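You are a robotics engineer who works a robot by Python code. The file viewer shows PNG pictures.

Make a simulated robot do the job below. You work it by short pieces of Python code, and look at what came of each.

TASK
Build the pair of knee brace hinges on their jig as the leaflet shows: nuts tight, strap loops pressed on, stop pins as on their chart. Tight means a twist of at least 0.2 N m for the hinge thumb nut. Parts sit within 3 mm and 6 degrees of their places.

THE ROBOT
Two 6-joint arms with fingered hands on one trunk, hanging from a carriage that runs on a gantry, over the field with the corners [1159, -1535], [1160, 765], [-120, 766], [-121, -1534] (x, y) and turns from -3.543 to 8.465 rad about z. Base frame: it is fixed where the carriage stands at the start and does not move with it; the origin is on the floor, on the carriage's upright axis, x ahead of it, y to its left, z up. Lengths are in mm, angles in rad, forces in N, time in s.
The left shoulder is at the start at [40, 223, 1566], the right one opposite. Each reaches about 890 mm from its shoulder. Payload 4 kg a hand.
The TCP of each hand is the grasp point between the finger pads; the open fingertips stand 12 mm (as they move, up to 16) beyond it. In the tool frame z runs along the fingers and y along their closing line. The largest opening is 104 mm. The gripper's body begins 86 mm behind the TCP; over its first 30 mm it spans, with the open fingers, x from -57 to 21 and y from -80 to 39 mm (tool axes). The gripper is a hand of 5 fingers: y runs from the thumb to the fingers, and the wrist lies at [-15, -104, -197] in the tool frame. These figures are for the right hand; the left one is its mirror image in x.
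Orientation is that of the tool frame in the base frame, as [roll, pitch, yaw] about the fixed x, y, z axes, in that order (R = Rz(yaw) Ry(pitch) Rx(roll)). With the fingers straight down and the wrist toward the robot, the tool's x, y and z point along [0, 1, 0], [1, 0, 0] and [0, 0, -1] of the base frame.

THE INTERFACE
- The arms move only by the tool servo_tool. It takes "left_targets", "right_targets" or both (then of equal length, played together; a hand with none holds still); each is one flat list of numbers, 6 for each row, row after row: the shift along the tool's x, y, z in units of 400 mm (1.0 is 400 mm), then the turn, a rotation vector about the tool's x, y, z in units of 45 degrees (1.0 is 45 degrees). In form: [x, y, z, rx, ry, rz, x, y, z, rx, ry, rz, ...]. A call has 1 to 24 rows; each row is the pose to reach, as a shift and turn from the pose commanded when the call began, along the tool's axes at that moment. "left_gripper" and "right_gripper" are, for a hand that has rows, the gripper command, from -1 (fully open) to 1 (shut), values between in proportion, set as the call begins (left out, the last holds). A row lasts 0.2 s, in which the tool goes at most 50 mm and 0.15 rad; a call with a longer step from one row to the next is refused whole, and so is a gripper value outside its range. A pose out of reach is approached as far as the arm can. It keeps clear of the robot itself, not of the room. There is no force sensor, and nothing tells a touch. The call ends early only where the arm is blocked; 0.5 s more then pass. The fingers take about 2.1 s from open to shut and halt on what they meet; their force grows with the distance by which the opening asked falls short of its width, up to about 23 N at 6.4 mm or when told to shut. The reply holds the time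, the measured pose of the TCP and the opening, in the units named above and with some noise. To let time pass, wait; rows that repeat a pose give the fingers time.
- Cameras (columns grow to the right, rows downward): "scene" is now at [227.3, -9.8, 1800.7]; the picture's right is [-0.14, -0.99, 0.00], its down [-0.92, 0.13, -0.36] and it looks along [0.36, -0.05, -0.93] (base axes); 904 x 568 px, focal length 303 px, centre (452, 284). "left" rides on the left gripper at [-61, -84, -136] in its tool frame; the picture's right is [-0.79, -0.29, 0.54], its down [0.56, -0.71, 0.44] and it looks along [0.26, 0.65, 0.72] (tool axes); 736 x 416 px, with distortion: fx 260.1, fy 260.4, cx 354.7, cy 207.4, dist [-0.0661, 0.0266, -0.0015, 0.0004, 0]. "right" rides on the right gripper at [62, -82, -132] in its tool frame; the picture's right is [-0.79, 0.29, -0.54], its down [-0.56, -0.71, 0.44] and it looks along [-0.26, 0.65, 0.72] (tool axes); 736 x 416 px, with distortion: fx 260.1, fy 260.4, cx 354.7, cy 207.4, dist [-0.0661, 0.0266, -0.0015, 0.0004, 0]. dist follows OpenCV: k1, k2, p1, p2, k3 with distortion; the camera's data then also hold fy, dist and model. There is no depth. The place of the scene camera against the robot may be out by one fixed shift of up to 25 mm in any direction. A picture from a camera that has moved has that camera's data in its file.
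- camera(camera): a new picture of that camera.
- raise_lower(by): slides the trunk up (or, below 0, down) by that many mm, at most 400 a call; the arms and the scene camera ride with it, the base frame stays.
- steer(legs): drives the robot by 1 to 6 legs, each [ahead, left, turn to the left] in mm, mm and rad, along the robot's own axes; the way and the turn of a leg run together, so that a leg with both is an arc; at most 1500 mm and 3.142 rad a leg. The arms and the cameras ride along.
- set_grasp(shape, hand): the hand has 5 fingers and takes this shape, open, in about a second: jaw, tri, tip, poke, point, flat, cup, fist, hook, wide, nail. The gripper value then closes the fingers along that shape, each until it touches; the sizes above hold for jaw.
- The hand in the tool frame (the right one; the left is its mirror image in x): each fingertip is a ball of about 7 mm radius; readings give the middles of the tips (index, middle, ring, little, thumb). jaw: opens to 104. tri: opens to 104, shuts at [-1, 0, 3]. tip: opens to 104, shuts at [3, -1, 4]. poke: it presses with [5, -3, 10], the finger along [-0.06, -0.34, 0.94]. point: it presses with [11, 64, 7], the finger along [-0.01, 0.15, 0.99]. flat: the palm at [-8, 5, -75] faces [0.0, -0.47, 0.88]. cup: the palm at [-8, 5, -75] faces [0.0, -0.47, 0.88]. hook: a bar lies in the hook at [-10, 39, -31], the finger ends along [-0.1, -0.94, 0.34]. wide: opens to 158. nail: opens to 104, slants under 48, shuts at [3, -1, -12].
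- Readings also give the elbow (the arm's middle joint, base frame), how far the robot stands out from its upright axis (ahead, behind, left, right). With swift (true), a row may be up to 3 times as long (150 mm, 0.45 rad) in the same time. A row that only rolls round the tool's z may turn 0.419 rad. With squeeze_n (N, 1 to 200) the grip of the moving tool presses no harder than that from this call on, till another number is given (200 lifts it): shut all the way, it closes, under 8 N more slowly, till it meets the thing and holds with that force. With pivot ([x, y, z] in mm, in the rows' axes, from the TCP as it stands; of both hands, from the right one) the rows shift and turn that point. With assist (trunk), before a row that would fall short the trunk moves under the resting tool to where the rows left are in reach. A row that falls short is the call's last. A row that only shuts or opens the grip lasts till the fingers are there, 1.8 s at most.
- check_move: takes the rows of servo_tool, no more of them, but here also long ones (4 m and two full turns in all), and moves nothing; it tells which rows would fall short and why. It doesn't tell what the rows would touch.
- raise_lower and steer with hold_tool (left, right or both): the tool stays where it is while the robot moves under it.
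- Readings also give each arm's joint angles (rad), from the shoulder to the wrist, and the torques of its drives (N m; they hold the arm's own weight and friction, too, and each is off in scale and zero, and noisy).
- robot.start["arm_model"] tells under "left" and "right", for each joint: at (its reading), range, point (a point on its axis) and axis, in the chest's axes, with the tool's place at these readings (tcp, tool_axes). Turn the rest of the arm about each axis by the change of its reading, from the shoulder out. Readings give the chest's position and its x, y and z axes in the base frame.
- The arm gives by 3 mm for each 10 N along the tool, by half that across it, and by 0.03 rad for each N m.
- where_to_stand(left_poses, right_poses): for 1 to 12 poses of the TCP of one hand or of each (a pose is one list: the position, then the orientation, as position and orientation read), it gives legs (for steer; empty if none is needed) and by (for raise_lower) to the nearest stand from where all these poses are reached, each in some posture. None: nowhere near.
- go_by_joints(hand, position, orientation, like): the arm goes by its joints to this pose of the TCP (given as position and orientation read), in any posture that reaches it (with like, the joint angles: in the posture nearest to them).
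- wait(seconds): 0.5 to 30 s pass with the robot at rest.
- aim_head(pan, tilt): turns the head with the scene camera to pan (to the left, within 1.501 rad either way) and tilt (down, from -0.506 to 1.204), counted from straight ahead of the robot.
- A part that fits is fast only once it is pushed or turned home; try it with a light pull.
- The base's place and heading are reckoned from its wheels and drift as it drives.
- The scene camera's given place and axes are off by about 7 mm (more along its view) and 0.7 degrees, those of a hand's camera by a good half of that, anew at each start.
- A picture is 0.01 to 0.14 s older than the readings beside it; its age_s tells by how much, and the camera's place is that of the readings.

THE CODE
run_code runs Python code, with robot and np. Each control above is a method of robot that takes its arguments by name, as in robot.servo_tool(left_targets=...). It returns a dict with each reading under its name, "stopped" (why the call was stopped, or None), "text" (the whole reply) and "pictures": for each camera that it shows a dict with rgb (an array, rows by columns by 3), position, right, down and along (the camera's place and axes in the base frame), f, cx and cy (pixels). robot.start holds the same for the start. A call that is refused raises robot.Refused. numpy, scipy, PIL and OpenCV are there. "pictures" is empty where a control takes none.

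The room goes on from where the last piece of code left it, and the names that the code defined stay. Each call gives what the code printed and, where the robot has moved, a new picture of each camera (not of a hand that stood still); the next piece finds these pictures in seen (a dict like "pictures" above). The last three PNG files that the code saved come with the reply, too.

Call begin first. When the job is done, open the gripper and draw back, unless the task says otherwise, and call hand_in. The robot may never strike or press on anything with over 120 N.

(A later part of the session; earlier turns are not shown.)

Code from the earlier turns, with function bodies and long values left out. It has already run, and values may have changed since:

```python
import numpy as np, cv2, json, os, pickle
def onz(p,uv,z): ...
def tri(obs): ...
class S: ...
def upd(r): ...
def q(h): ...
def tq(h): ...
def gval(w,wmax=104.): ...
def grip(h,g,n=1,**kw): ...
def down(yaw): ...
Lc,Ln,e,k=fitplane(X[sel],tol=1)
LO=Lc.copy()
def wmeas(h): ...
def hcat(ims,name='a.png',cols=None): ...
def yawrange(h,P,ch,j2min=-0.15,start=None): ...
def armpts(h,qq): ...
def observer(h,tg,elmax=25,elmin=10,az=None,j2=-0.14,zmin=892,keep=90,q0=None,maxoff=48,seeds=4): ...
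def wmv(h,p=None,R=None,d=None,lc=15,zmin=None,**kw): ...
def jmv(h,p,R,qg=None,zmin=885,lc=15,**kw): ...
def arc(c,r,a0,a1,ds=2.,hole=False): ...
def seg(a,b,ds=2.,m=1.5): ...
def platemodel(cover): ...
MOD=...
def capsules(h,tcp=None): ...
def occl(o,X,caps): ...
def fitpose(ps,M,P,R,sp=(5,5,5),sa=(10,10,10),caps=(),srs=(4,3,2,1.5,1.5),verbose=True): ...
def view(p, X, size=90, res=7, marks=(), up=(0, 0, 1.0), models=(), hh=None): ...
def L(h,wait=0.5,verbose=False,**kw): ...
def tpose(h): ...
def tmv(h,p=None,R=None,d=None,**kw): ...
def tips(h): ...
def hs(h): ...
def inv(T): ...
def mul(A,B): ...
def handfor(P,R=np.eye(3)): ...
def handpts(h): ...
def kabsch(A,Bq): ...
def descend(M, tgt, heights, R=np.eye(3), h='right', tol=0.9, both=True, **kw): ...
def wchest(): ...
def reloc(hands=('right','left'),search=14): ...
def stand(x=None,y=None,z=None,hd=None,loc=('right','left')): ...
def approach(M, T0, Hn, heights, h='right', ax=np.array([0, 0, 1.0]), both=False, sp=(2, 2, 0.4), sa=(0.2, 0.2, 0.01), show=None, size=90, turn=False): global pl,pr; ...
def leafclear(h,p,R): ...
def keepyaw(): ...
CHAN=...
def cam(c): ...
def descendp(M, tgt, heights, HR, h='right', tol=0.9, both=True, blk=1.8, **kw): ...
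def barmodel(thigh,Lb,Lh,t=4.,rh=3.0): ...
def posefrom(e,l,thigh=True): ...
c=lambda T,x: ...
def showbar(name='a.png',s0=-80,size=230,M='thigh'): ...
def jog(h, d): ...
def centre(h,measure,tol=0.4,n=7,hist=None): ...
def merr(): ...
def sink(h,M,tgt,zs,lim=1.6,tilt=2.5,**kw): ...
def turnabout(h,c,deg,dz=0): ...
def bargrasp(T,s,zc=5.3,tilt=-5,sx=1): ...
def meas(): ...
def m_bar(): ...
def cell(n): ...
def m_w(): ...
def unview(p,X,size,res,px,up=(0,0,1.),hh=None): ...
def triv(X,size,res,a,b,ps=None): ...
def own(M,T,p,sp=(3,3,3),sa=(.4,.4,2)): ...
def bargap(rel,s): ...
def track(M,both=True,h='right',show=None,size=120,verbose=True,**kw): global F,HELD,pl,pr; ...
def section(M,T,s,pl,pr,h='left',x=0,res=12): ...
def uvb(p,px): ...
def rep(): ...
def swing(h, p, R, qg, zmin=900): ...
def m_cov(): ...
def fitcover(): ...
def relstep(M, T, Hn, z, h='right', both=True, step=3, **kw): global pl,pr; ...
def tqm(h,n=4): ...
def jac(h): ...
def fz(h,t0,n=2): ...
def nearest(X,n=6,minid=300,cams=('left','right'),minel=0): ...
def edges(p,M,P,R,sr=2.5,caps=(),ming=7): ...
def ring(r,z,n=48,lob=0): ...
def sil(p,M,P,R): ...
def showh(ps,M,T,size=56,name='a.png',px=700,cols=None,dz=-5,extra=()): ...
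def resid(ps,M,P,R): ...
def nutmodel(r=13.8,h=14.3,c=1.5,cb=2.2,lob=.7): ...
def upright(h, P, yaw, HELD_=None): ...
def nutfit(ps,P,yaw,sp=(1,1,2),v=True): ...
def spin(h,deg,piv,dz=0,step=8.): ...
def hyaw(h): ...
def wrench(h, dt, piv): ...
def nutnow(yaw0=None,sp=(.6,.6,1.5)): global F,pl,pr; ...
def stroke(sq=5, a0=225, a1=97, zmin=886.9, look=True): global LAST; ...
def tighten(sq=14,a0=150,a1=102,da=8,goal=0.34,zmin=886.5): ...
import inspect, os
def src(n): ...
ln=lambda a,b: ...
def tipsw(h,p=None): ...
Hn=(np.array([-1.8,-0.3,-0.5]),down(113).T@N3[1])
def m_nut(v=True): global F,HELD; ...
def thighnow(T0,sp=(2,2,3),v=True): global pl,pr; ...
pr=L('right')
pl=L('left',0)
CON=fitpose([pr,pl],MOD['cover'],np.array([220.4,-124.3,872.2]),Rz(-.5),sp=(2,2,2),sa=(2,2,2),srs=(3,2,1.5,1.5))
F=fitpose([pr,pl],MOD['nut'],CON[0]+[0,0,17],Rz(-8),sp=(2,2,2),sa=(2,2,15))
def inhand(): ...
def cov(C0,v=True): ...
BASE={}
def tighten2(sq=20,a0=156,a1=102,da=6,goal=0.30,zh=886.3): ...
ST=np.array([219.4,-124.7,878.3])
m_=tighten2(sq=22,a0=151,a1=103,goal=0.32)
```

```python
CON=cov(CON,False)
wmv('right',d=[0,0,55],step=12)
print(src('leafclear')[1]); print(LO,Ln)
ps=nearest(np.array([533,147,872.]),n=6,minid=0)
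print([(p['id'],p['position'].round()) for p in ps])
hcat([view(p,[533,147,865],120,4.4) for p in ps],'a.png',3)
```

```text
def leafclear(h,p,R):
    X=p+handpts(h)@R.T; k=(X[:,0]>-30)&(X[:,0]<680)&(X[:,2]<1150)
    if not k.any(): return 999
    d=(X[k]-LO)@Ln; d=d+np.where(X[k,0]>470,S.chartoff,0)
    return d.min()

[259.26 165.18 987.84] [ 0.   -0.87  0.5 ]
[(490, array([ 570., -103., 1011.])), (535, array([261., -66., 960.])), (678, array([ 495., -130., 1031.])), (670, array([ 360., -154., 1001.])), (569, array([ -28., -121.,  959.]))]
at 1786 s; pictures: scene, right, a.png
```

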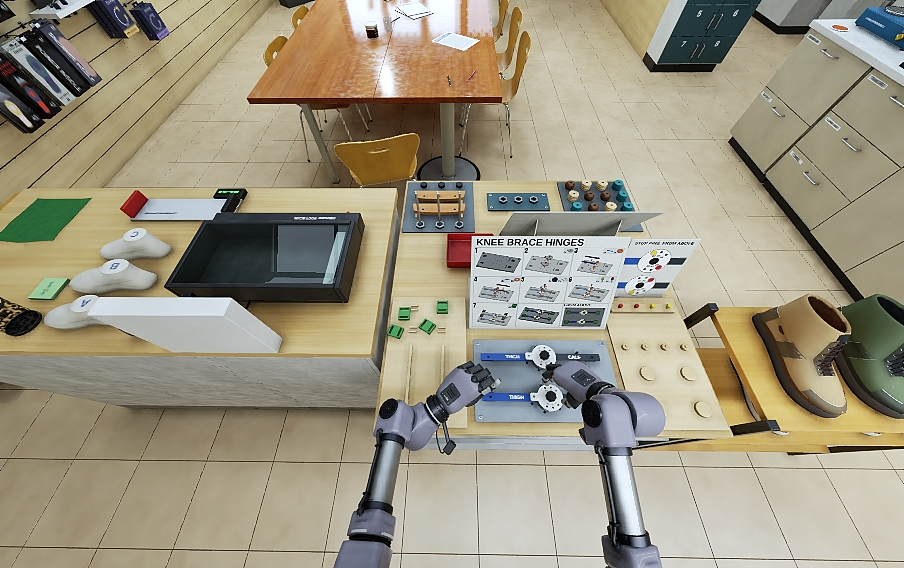

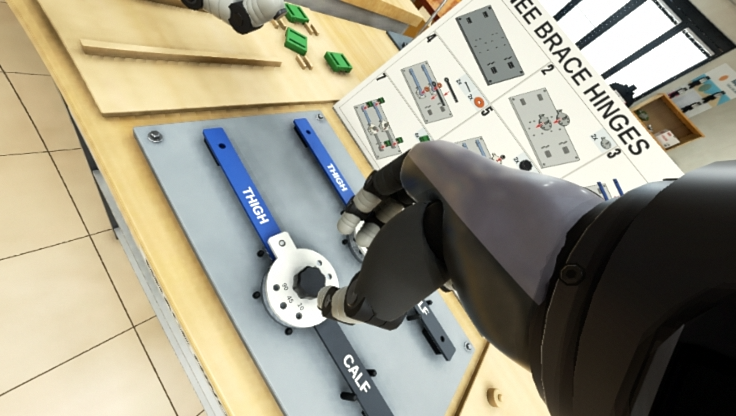

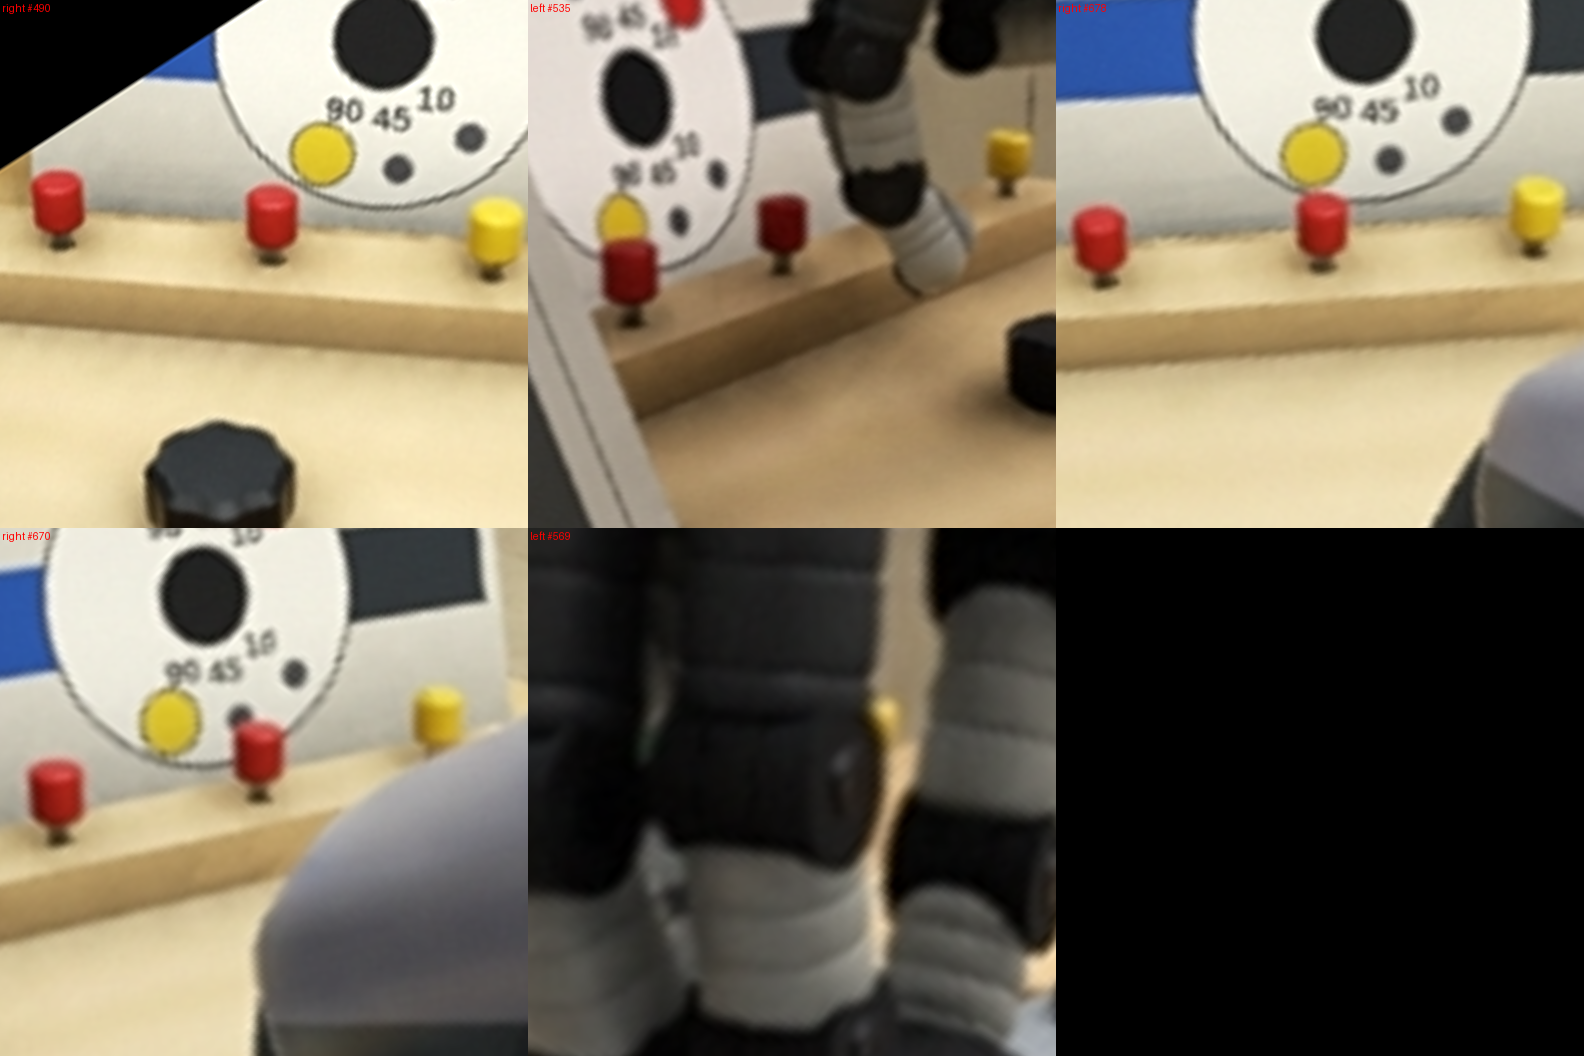

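```python
def pinmodel(col,r=6.,h=12.,c=1.2): return dict(V=[np.vstack([ring(r-c,0,32),ring(r-.3*c,-.3*c,32),ring(r,-c,32),ring(r,-h+.8*c,32),ring(r-.8*c,-h,32)])],chan=col,ming=8,gfull=25,shrink=1.0,ds=1.0)
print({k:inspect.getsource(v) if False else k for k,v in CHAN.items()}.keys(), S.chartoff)
pp=[S.pics[i] for i in (490,535,678,670)]
for r_,h_ in [(5.5,12),(6,12),(6,11),(6,13),(6.5,12),(5.5,11),(5.5,13)]:
    M_=pinmodel('red',r_,h_); out=[]
    for x_ in (483,534):
        T_=fitpose(pp,M_,[x_,147,880],np.eye(3),sp=(4,5,4),sa=(.01,.01,.01),verbose=False); out.append((T_[0].round(1),np.round(resid(pp,M_,*T_),2)))
    print(r_,h_,out)
M_=pinmodel('red'); T_=fitpose(pp,M_,[534,147,880],np.eye(3),sp=(4,5,4),sa=(.01,.01,.01))
showh(pp,M_,T_,40,px=400,cols=4,dz=-10,extra=[T_[0]+[0,0,-k] for k in (15,18,21)])
```

```text
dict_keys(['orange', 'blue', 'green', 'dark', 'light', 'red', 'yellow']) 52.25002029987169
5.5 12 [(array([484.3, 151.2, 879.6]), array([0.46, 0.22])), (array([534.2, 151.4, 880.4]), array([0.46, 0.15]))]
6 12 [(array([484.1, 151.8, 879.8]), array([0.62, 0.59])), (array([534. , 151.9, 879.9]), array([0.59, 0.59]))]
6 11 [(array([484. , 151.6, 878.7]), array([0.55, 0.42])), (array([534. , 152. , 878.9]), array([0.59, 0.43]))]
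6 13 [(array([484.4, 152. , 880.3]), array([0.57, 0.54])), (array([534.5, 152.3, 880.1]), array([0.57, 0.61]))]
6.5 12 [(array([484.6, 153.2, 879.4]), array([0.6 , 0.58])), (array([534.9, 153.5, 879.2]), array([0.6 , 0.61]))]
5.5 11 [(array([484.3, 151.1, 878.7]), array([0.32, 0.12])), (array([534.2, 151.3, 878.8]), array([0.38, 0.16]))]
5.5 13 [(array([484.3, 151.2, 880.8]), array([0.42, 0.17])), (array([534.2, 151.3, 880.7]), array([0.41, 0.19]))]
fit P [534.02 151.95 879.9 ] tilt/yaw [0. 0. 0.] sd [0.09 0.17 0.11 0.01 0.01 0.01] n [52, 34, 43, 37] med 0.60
at 1786 s; pictures: a.png
```

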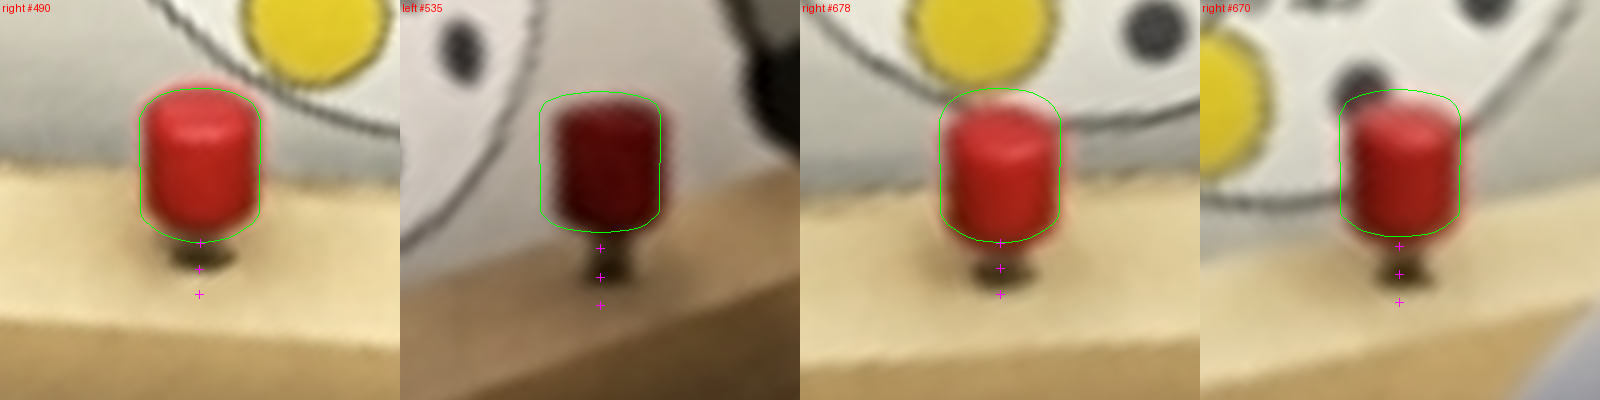

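```python
Xv=[533,147,865]
def tv(obs,X=Xv,size=120,res=4.4): return tri([(S.pics[i],unview(S.pics[i],X,size,res,u)) for i,u in obs])
print('black',tv([(490,(383,41)),(535,(637-528,97)),(678,(1365-1056,36)),(670,(203,596-528))]))
print('yellow',tv([(490,(322,153)),(678,(1313-1056,154)),(670,(170,722-528))]))
print('10',tv([(490,(470,137)),(535,(718-528,174)),(678,(1456-1056,121)),(670,(294,674-528))]))
print('45',tv([(490,(398,169)),(535,(679-528,221)),(678,(1390-1056,160))]))
X2=[560,240,960]
pq=[p for p in nearest(np.array(X2,float),n=6,minid=0)]; print([(p['id'],p['position'].round()) for p in pq])
hcat([view(p,X2,300,1.75) for p in pq],'a.png',3)
```

```text
black (array([554.  , 214.54, 893.39]), [1.3, 0.26, 0.82, 0.57])
yellow (array([539.65, 208.05, 863.28]), [1.41, 0.58, 0.61])
10 (array([578.08, 208.42, 870.23]), [1.47, 0.34, 0.56, 0.61])
45 (array([560.09, 206.22, 861.17]), [1.09, 0.31, 0.68])
[(348, array([576., -36., 988.])), (670, array([ 360., -154., 1001.])), (469, array([ 568., -149., 1100.])), (535, array([261., -66., 960.]))]
at 1786 s; pictures: a.png
```

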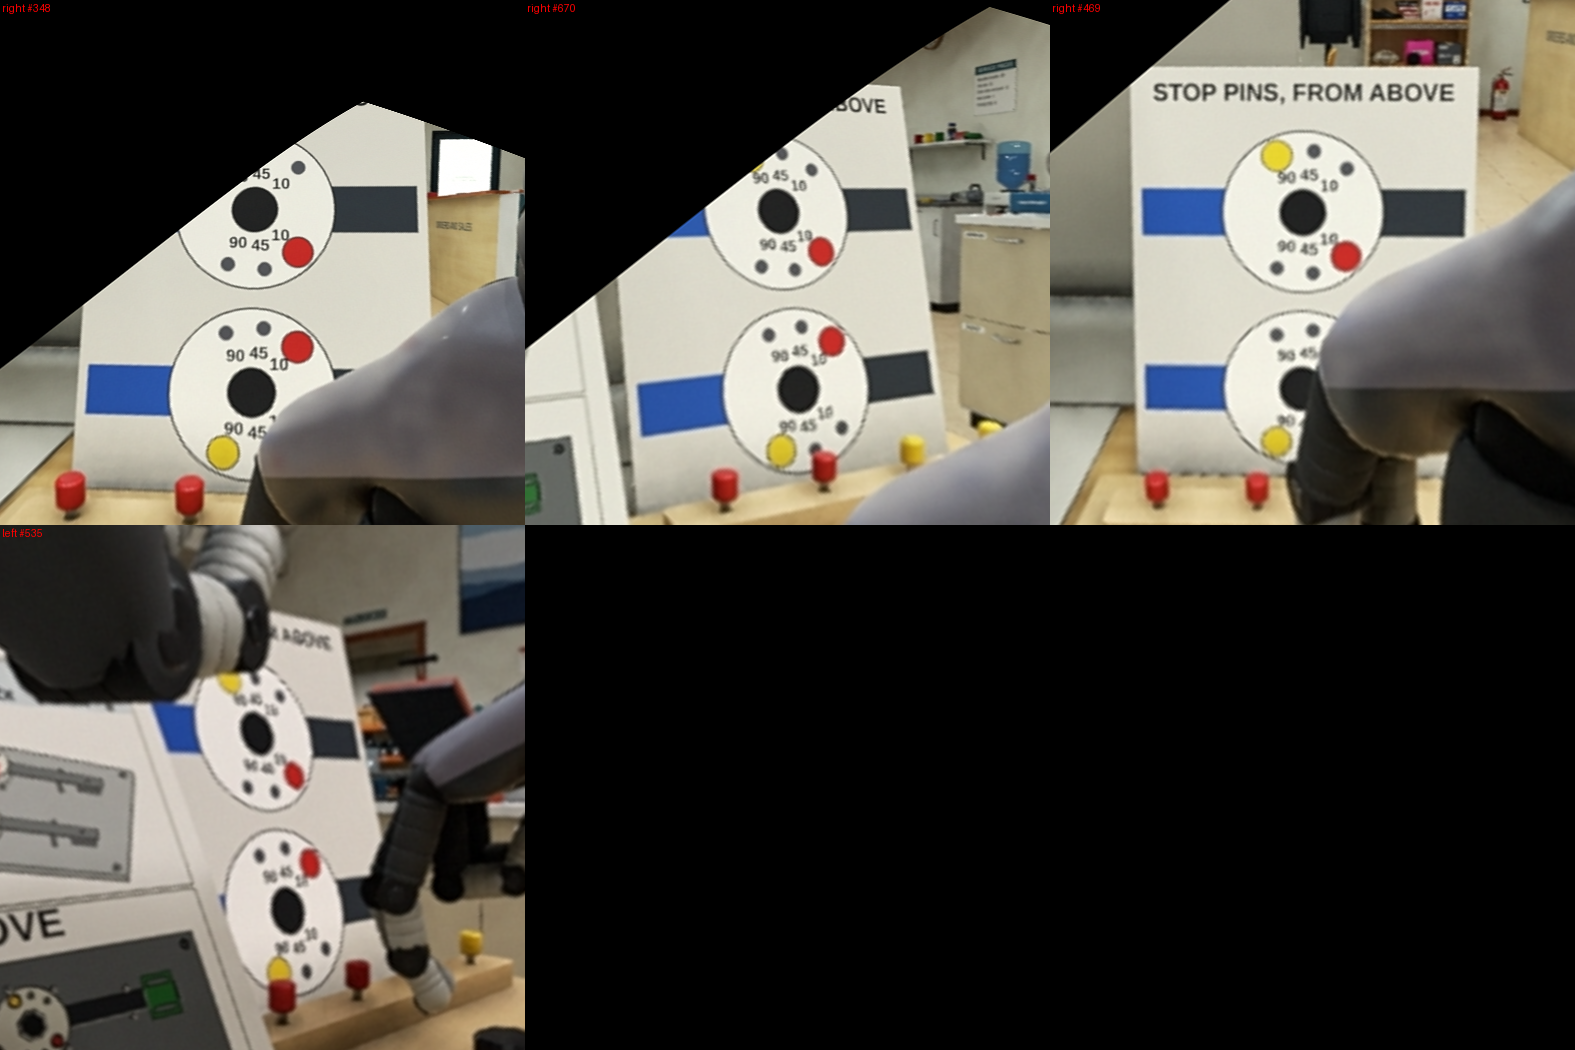

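```python
def onplane(p,u,O,n):
    a=onz(p,u,800.); o=p['position']; v=a-o; return o+v*((O-o)@n)/(v@n)
for u in [(597-525,293),(636-525,517),(615-525,400)]:
    print(onplane(S.pics[670],unview(S.pics[670],X2,300,1.75,u),LO,Ln))
CO=np.array([554,214.5,893.4]); Cn=np.array([0,-0.966,0.259])
for u in [(1133-1050,68),(1478-1050,68),(1138-1050,470)]:
    print('chart',onplane(S.pics[469],unview(S.pics[469],X2,300,1.75,u),CO,Cn))
C0=wchest()[1]
for sx,sy in [(200,-440),(250,-440),(300,-440),(350,-440),(250,-400),(350,-400)]:
    ch=(np.array([sx,sy,1490.]),C0)
    print(sx,sy,[yawrange('right',[x_,151,879],ch) for x_ in (484,534,584,634)])
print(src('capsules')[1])
```

```text
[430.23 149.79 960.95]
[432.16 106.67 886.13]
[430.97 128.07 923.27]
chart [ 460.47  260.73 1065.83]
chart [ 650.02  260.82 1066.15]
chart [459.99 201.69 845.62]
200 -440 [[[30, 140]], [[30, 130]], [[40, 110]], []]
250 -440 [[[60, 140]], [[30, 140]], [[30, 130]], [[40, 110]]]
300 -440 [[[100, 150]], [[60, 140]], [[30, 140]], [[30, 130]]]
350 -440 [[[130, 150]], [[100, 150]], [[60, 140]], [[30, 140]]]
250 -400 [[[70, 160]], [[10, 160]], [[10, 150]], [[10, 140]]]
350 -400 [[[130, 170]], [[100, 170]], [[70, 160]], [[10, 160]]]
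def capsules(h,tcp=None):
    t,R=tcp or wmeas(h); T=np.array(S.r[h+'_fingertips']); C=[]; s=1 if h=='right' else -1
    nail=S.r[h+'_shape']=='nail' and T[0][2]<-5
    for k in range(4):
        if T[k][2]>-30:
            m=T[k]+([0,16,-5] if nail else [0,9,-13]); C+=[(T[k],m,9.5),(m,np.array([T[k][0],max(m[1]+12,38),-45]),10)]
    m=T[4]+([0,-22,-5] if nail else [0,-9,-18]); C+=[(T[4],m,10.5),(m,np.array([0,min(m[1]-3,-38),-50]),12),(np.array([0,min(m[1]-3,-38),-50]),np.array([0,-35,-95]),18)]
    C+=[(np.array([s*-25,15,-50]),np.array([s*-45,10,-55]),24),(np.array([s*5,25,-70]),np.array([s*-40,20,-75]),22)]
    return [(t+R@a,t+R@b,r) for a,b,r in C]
at 1786 s; pictures: none, as the robot has not moved
```

```python
lib24=r'''
CO=np.array([554,214.5,893.4]); Cn=np.array([0,-0.966,0.259])
def leafclear(h,p,R):
    X=p+handpts(h)@R.T; k=(X[:,0]>-30)&(X[:,0]<680)&(X[:,2]<1150)
    if not k.any(): return 999
    X=X[k]; d=np.maximum((X-LO)@Ln,X[:,0]-438); dc=np.where(X[:,0]>440,(X-CO)@Cn,999)
    return min(d.min(),dc.min())
def pinmodel(col,r=5.5,h=11.5,c=1.2): return dict(V=[np.vstack([ring(r-c,0,32),ring(r-.3*c,-.3*c,32),ring(r,-c,32),ring(r,-h+.8*c,32),ring(r-.8*c,-h,32)])],chan=col,ming=8,gfull=25,shrink=1.0,ds=1.0)
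def tipsw(h,p=None):
    P_,R_=(p['tw'] if p else tpose(h)); return P_+tips(h)@R_.T
'''
open('lib24.py','w').write(lib24); exec(lib24)
MOD['red']=pinmodel('red'); MOD['yellow']=pinmodel('yellow')
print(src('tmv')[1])
wmv('right',d=[0,-30,10],step=20); wmv('left',d=[0,-30,15])
stand(250,-440,1490)
grip('right',gval(28))
tmv('right',[500,60,940],down(92),step=25)
oLp=observer('left',(540,150,875),zmin=904,maxoff=42,az=(40,5),q0=q('left'),seeds=1,elmax=24)
wmv('left',*oLp,zmin=897)
print(leafclear('right',np.array([482.5,151,879]),down(90)),leafclear('right',np.array([532.5,151,879]),down(90)),leafclear('right',np.array([532.5,151,879]),down(82)))
tmv('right',[484,135,925],down(88),step=20)
pr=L('right'); pl=L('left',0); print(pr['nlm'],pl['nlm'])
PN=[np.array([484.2+50*k,151.3,879.]) for k in range(4)]
T=fitpose([pr,pl],MOD['red'],PN[0],np.eye(3),sp=(3,3,3),sa=(.01,.01,.01))
showh([pr,pl],MOD['red'],T,70,px=800,dz=-8)
```

```text
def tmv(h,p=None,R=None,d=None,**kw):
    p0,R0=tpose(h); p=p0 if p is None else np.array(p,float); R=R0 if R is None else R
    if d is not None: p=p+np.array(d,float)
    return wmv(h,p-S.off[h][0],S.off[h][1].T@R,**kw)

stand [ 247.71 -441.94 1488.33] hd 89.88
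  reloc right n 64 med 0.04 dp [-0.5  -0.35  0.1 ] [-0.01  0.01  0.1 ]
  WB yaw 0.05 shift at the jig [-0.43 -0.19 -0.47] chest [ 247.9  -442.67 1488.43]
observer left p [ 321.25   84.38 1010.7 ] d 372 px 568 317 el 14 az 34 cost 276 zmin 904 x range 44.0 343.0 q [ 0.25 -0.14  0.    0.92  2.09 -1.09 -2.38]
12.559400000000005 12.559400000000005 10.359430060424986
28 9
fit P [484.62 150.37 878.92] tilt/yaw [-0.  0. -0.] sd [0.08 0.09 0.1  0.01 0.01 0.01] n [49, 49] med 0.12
at 1797 s; pictures: scene, right, left, a.png
```

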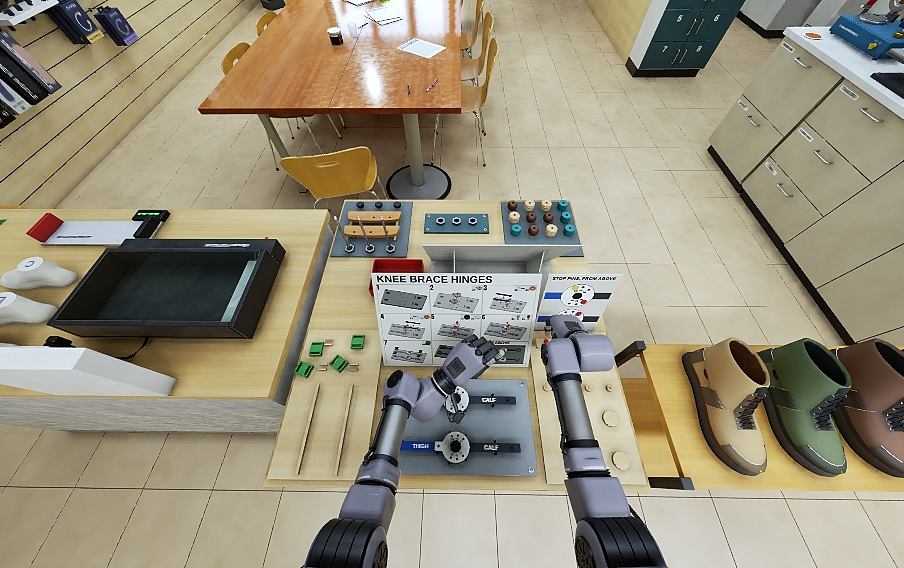

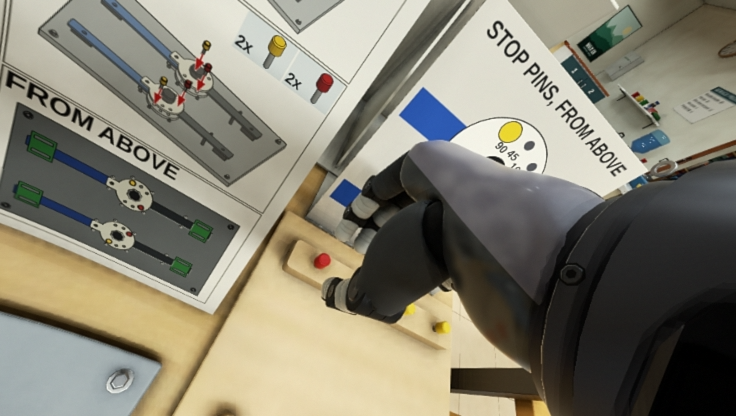

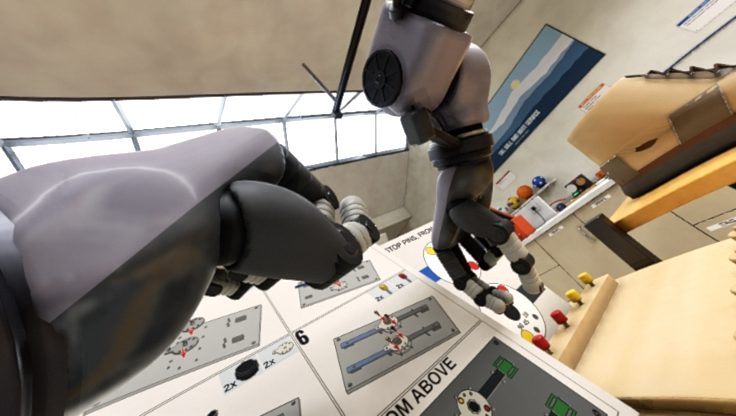

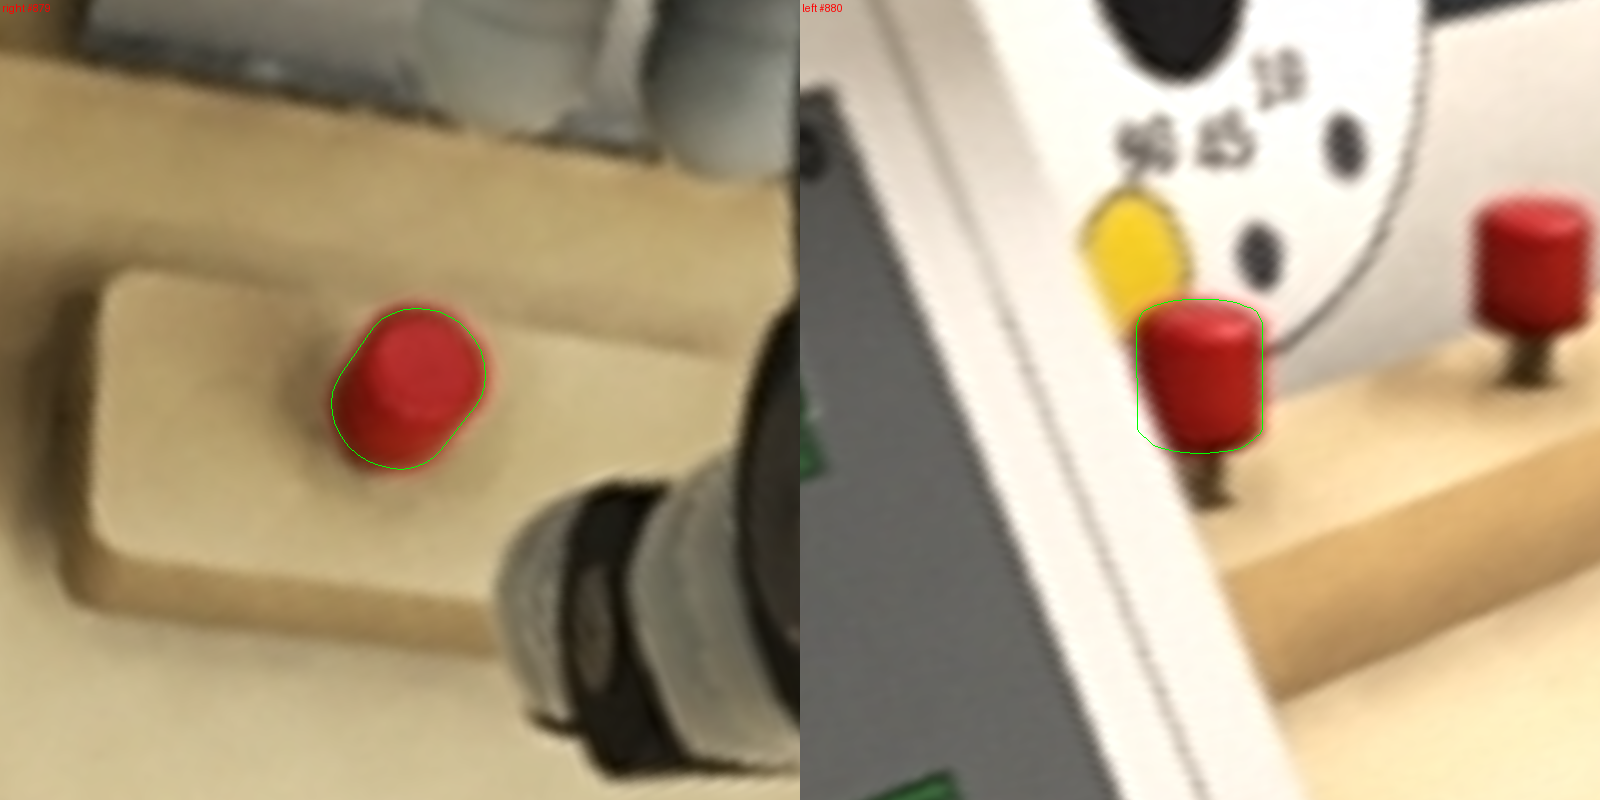

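```python
def pin_approach(M,T0,yaw=88,hz=-1.0):
    global pr,pl,Hn
    Hn=(np.array([-1.7,0.6,hz]),down(yaw).T); Gp,GR=mul(T0,inv(Hn)); T=T0
    tmv('right',Gp+[0,0,24],GR,step=15,lc=6)
    for z in (24,10,0):
        if z!=24:
            rel=mul(inv(pr['tw']),T); wmv('right',d=pr['tw'][1]@(rel[0]-Hn[0]-[0,0,z]),step=3,lc=5)
        pr=L('right'); pl=L('left',0); T=fitpose([pr,pl],M,T[0],np.eye(3),sp=(3,3,2),sa=(.01,.01,.01),verbose=False); rel=mul(inv(pr['tw']),T)
        print('  z',z,'pin',T[0],'err',rel[0]-Hn[0]-[0,0,z],'lm',pr['nlm'],pl['nlm'],'tq',tq('right')[[0,1,3,4,5]])
    return T
grip('right',gval(24))
T=pin_approach(MOD['red'],T)
showh([pr,pl],MOD['red'],T,70,px=800,dz=-8)
```

```text
z 24 pin [484.62 150.36 878.81] err [ 0.31 -0.75  0.14] lm 23 9 tq [14.18 -0.95  7.85 -0.79  0.61]
  z 10 pin [484.75 150.33 878.93] err [-0.06 -0.34  0.88] lm 17 10 tq [14.33 -0.76  7.61 -0.74  0.58]
  z 0 pin [484.85 150.41 878.93] err [ 0.13 -0.5  -0.02] lm 15 10 tq [14.35 -0.79  7.63 -0.72  0.58]
at 1803 s; pictures: scene, right, a.png
```

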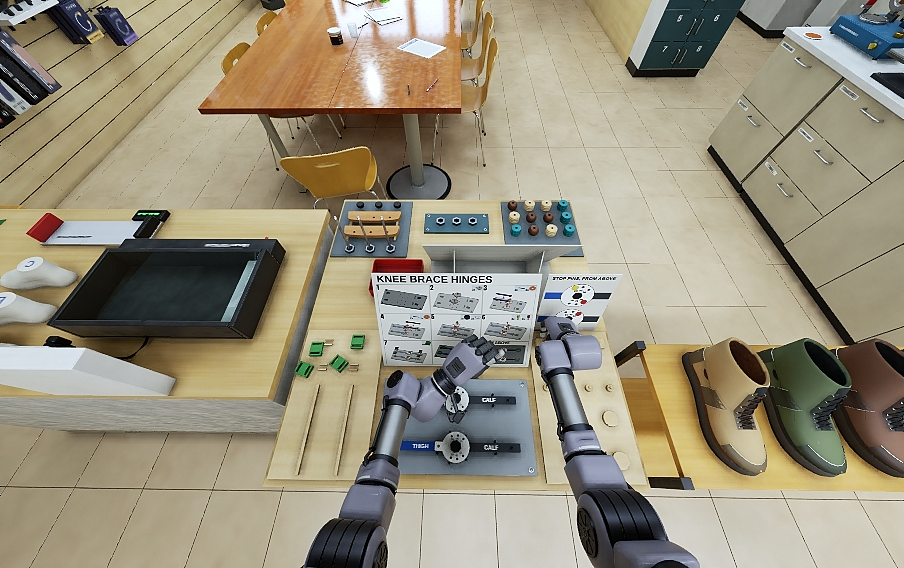

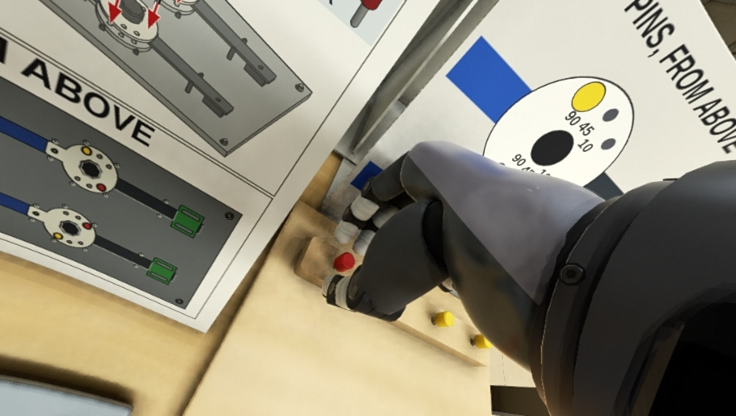

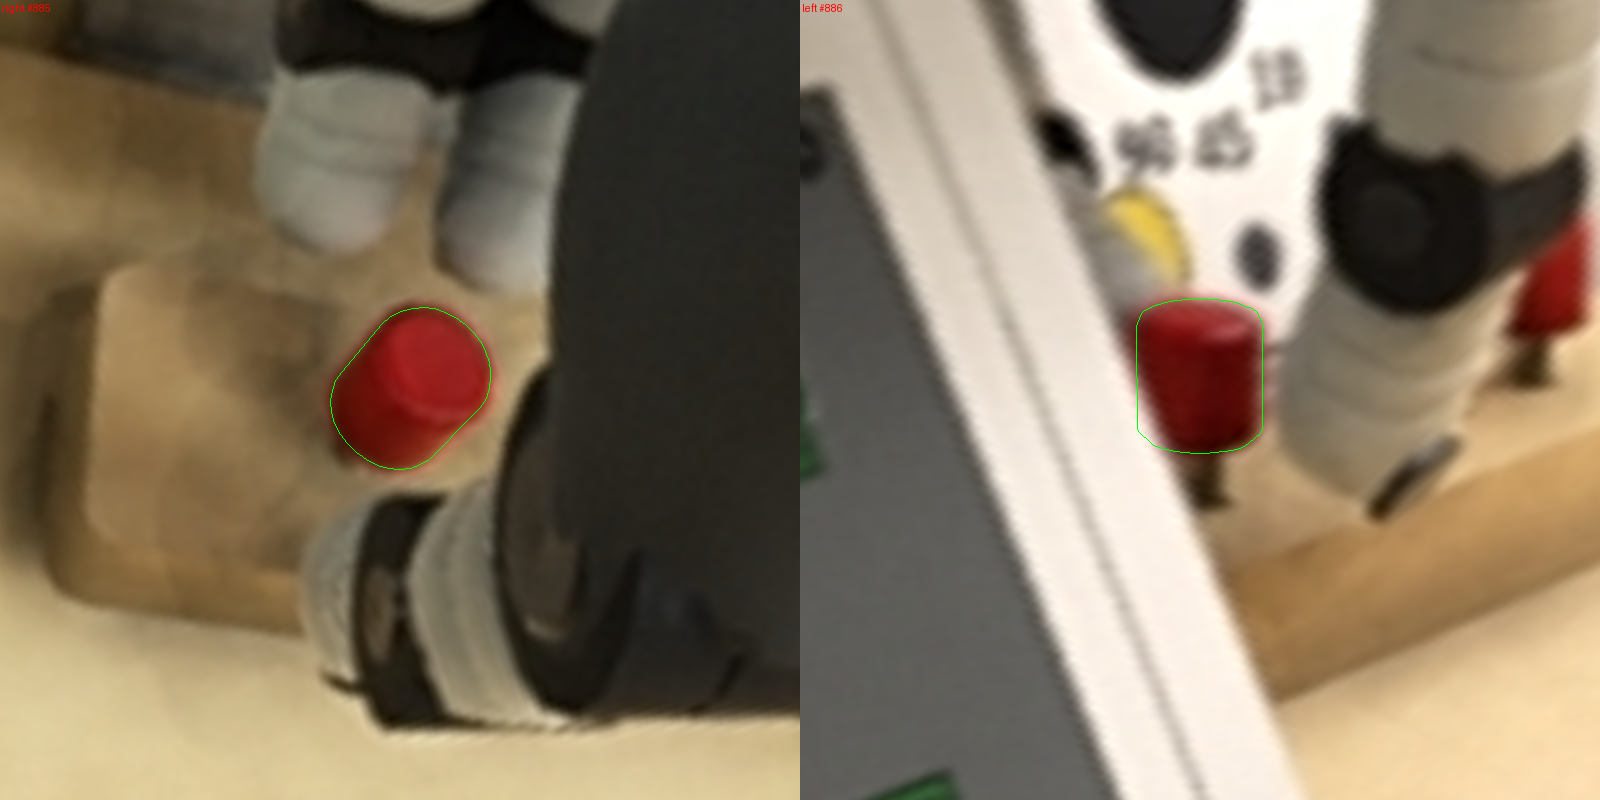

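```python
HELD=mul(inv(pr['tw']),T); t0=tqm('right',2)
grip('right',gval(14),squeeze_n=5); grip('right',gval(2),squeeze_n=5); upd(robot.wait(seconds=0.5)); hs('right'); print(fz('right',t0))
pr=L('right'); pl=L('left',0); ims=[view(p,T[0]+[0,0,-8],60,7) for p in (pr,pl)]
wmv('right',d=[0,0,8],step=2,lc=5); print(fz('right',t0))
wmv('right',d=[0,0,16],step=3,lc=5); wmv('right',d=[15,-15,6],step=5,lc=5)
pr=L('right'); pl=L('left',0); F=mul(pr['tw'],HELD); hs('right')
ims+=[view(p,F[0]+[0,0,-12],60,7,marks=sil(p,MOD['red'],*F)+[F[0]+[0,0,-k] for k in (20,25,30)]) for p in (pr,pl)]
hcat(ims,'a.png',4)
```

```text
right t 1806.7 meas-cmd [-0.37 -0.38  1.31] [-0.18  0.18  0.06] w 0.5 tq [14.49 -0.75  7.47 -0.73  0.55 -0.11] tips [[5.7, 8.0, 4.5], [-10.2, 7.9, 3.9], [-0.3, -11.1, 3.3]]
(array([-0.03, -0.24,  0.21]), array([-0.27, -0.07,  0.07, -0.01,  0.03,  0.01]))
(array([-0.12, -0.29,  0.75]), array([-0.33, -0.01, -0.22,  0.01, -0.02,  0.01]))
right t 1813.8 meas-cmd [-2.05  0.13 -0.79] [-0.18  0.18  0.06] w 0.5 tq [13.95 -0.19  7.84 -0.8   0.54 -0.1 ] tips [[5.7, 8.0, 4.5], [-10.2, 7.9, 3.9], [-0.3, -11.1, 3.3]]
at 1814 s; pictures: scene, right, a.png
```

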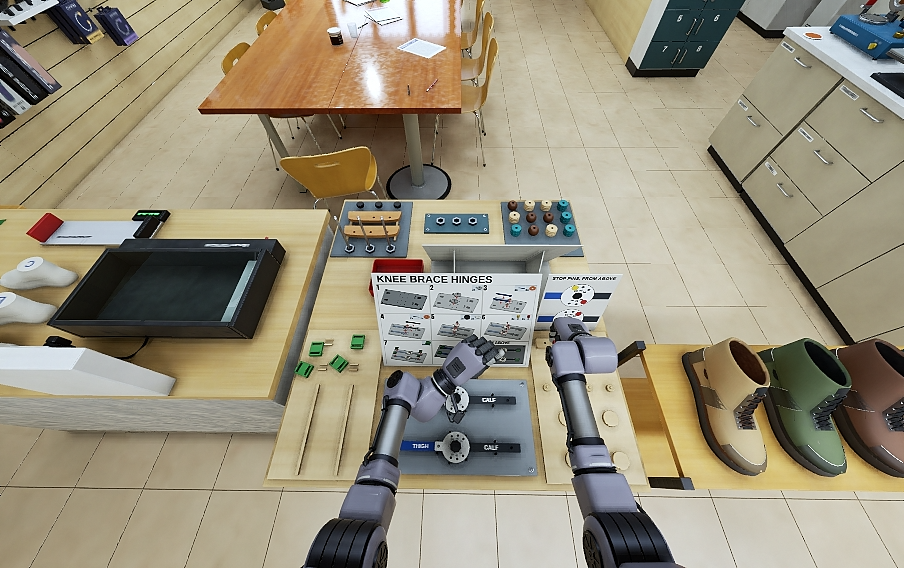

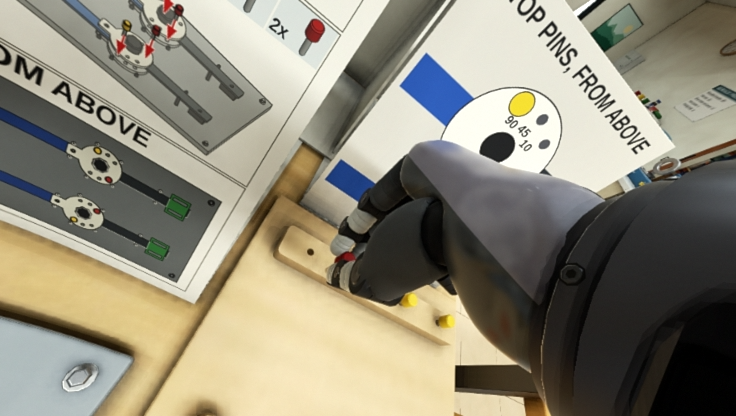

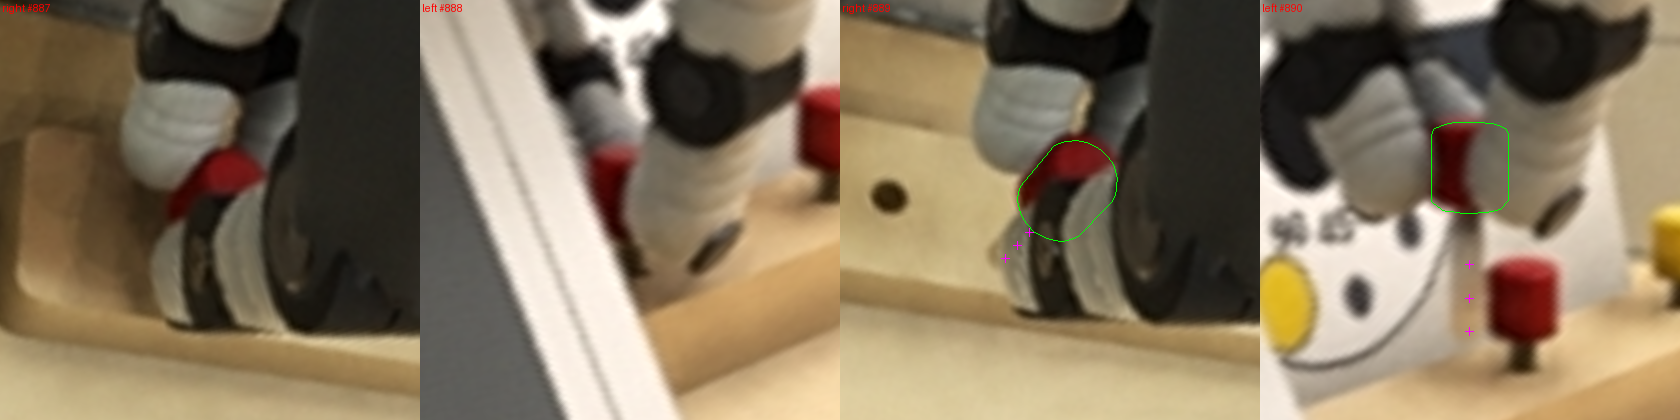

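```python
grip('right',1.0,squeeze_n=6); hs('right')
wmv('right',d=[0,-60,15],step=15,lc=5); wmv('left',d=[0,-110,0],step=25)
tmv('right',[490,-50,935],down(115),step=25)
stand(-5,-560,1490)
oLn=observer('left',(238,-106,880),zmin=902,maxoff=42,az=(8,3),q0=q('left'),seeds=1,elmax=24)
wmv('left',*oLn,zmin=897)
CON=CON
def hole(C,a): return C[0]+C[1]@np.array([26*np.cos(np.radians(a)),26*np.sin(np.radians(a)),0])
HO=hole(CON,45); print(HO)
tmv('right',HO+[0,0,52],down(115),step=20)
pr=L('right'); pl=L('left',0); F=mul(pr['tw'],HELD); hs('right')
CON=cov(CON)
hcat([view(p,F[0]+[0,0,-28],80,10,marks=sil(p,MOD['red'],*F)+[F[0]+[0,0,-k] for k in (20,25,30,35)]+[hole(CON,45)]) for p in (pr,pl)],'a.png')
```

```text
right t 1814.3 meas-cmd [-2.05  0.23 -0.69] [-0.18  0.18  0.06] w 0.1 tq [13.49 -0.27  7.79 -0.77  0.61 -0.08] tips [[6.0, 9.1, 4.1], [-9.8, 8.6, 4.9], [-0.2, -11.2, 5.1]]
stand [  -5.59 -563.69 1489.13] hd 89.77
  reloc right n 71 med 0.04 dp [ 0.98  1.52 -0.83] [0.02 0.06 0.06]
  reloc left n 51 med 0.05 dp [-0.52  0.    0.36] [-0.04 -0.03 -0.04]
  WB yaw 0.06 shift at the jig [-0.21  0.58 -0.71] chest [  -5.3  -562.96 1488.89]
observer left p [ 69.73 -27.23 962.8 ] d 283 px 593 191 el 14 az 11 cost 210 zmin 902 x range -223.0 97.0 q [ 0.33 -0.14  0.    0.85  1.79 -1.03 -2.23]
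[ 239.61 -107.1   871.86]
right t 1826.3 meas-cmd [-0.99  1.   -1.16] [0.34 0.03 0.25] w 1.1 tq [ 8.17  1.46  8.06 -0.4   0.49 -0.07] tips [[6.1, 8.6, 3.6], [-10.1, 8.5, 5.1], [-0.8, -10.2, 3.1]]
      cover [ 221.25 -125.32  871.63] [ 0.18 -0.23 -1.76] n 360 res 0.21
at 1826 s; pictures: scene, right, left, a.png
```

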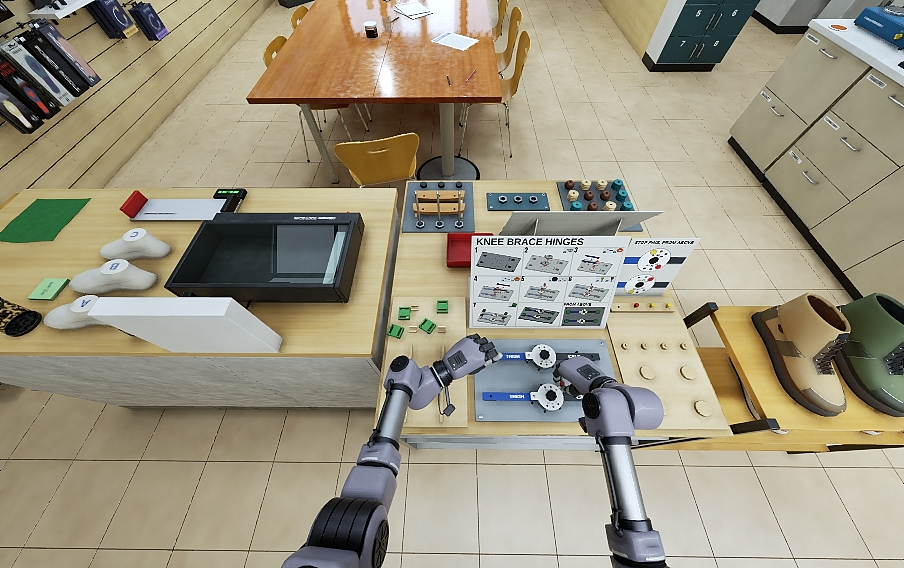

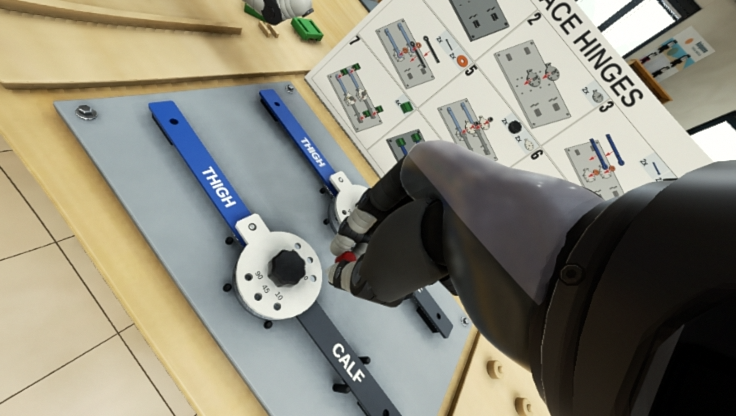

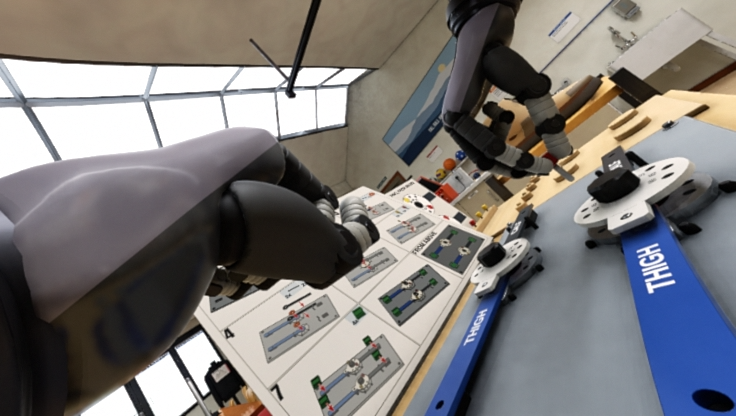

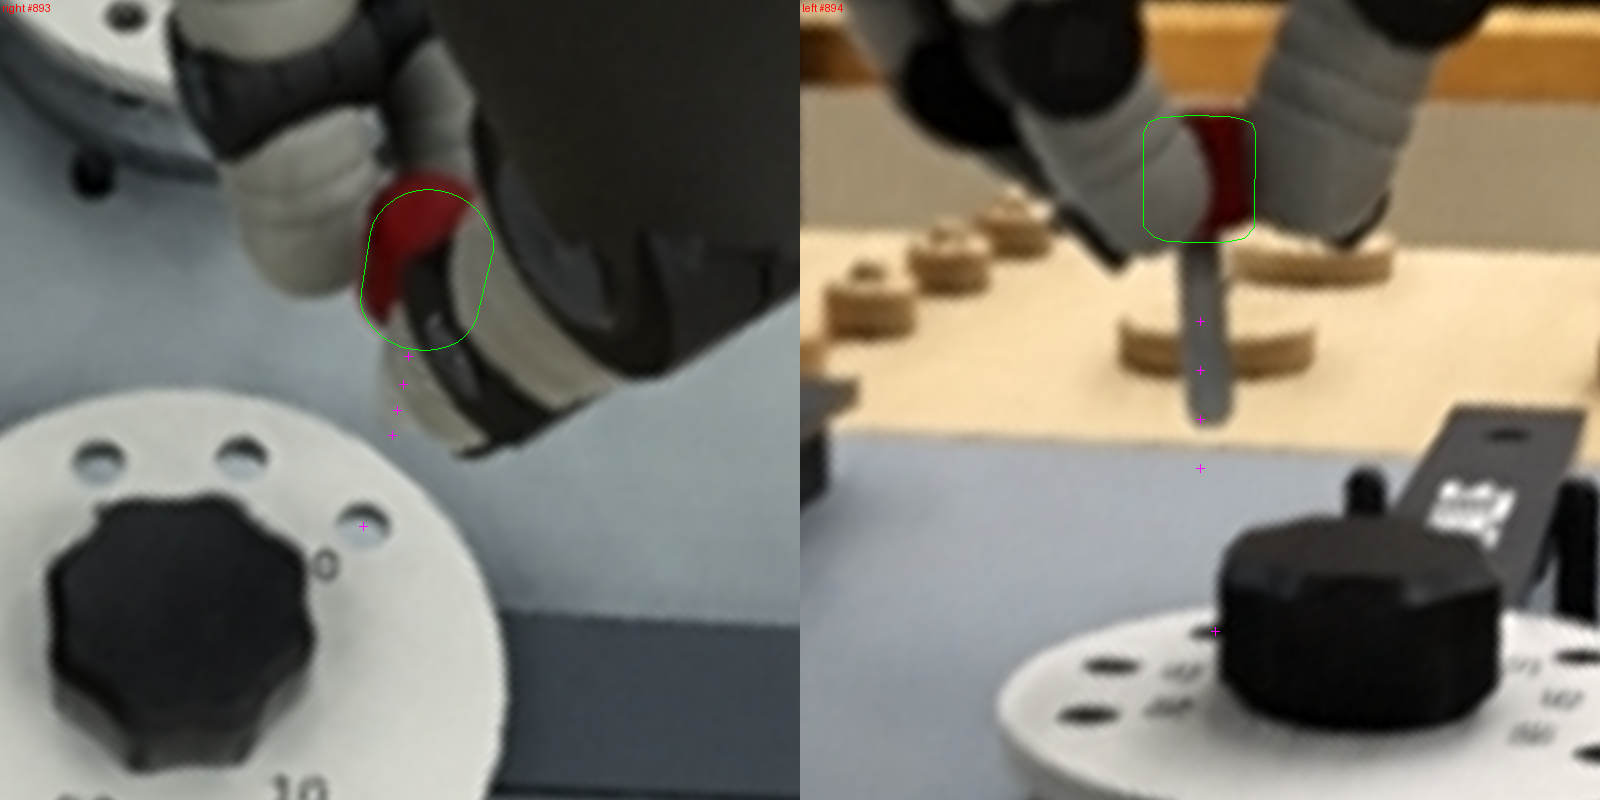

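```python
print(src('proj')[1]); print(pr.keys())
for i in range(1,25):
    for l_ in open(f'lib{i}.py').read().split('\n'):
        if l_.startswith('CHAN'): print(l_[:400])
V1=(pr,pl)
spin('right',85,(-1.7,1.0)); pr=L('right'); pl=L('left',0); V2=(pr,pl); F=mul(pr['tw'],HELD)
C2=fitpose([pr],MOD['cover'],*CON,sp=(3,3,1),sa=(.3,.3,.5)); C1=fitpose([V1[0]],MOD['cover'],*CON,sp=(3,3,1),sa=(.3,.3,.5))
hcat([view(p,F[0]+[0,0,-28],80,10,marks=sil(p,MOD['red'],*F)+[F[0]+[0,0,-k] for k in (20,25,30,35)]+[hole(CON,45)]) for p in (pr,pl)],'a.png')
```

```text
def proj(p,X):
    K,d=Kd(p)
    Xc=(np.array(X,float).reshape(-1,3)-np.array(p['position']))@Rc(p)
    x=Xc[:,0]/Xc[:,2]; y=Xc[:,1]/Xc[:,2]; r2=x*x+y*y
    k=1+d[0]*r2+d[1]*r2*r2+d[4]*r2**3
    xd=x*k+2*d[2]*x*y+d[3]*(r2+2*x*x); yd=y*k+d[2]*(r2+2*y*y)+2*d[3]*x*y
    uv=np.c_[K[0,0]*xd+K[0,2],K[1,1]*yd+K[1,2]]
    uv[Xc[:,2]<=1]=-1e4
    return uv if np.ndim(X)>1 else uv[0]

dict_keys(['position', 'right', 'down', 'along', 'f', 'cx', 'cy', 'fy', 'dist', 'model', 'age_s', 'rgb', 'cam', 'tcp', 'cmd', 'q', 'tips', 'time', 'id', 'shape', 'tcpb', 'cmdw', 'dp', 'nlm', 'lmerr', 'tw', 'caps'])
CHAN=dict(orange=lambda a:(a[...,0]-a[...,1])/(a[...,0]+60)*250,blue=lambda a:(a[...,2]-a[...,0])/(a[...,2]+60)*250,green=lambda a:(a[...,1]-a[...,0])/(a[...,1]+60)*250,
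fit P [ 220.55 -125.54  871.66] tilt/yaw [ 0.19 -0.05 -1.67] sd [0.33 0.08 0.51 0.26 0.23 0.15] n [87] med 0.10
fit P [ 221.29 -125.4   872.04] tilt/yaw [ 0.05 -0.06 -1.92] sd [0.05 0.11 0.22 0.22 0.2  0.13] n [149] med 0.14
at 1830 s; pictures: scene, right, a.png
```

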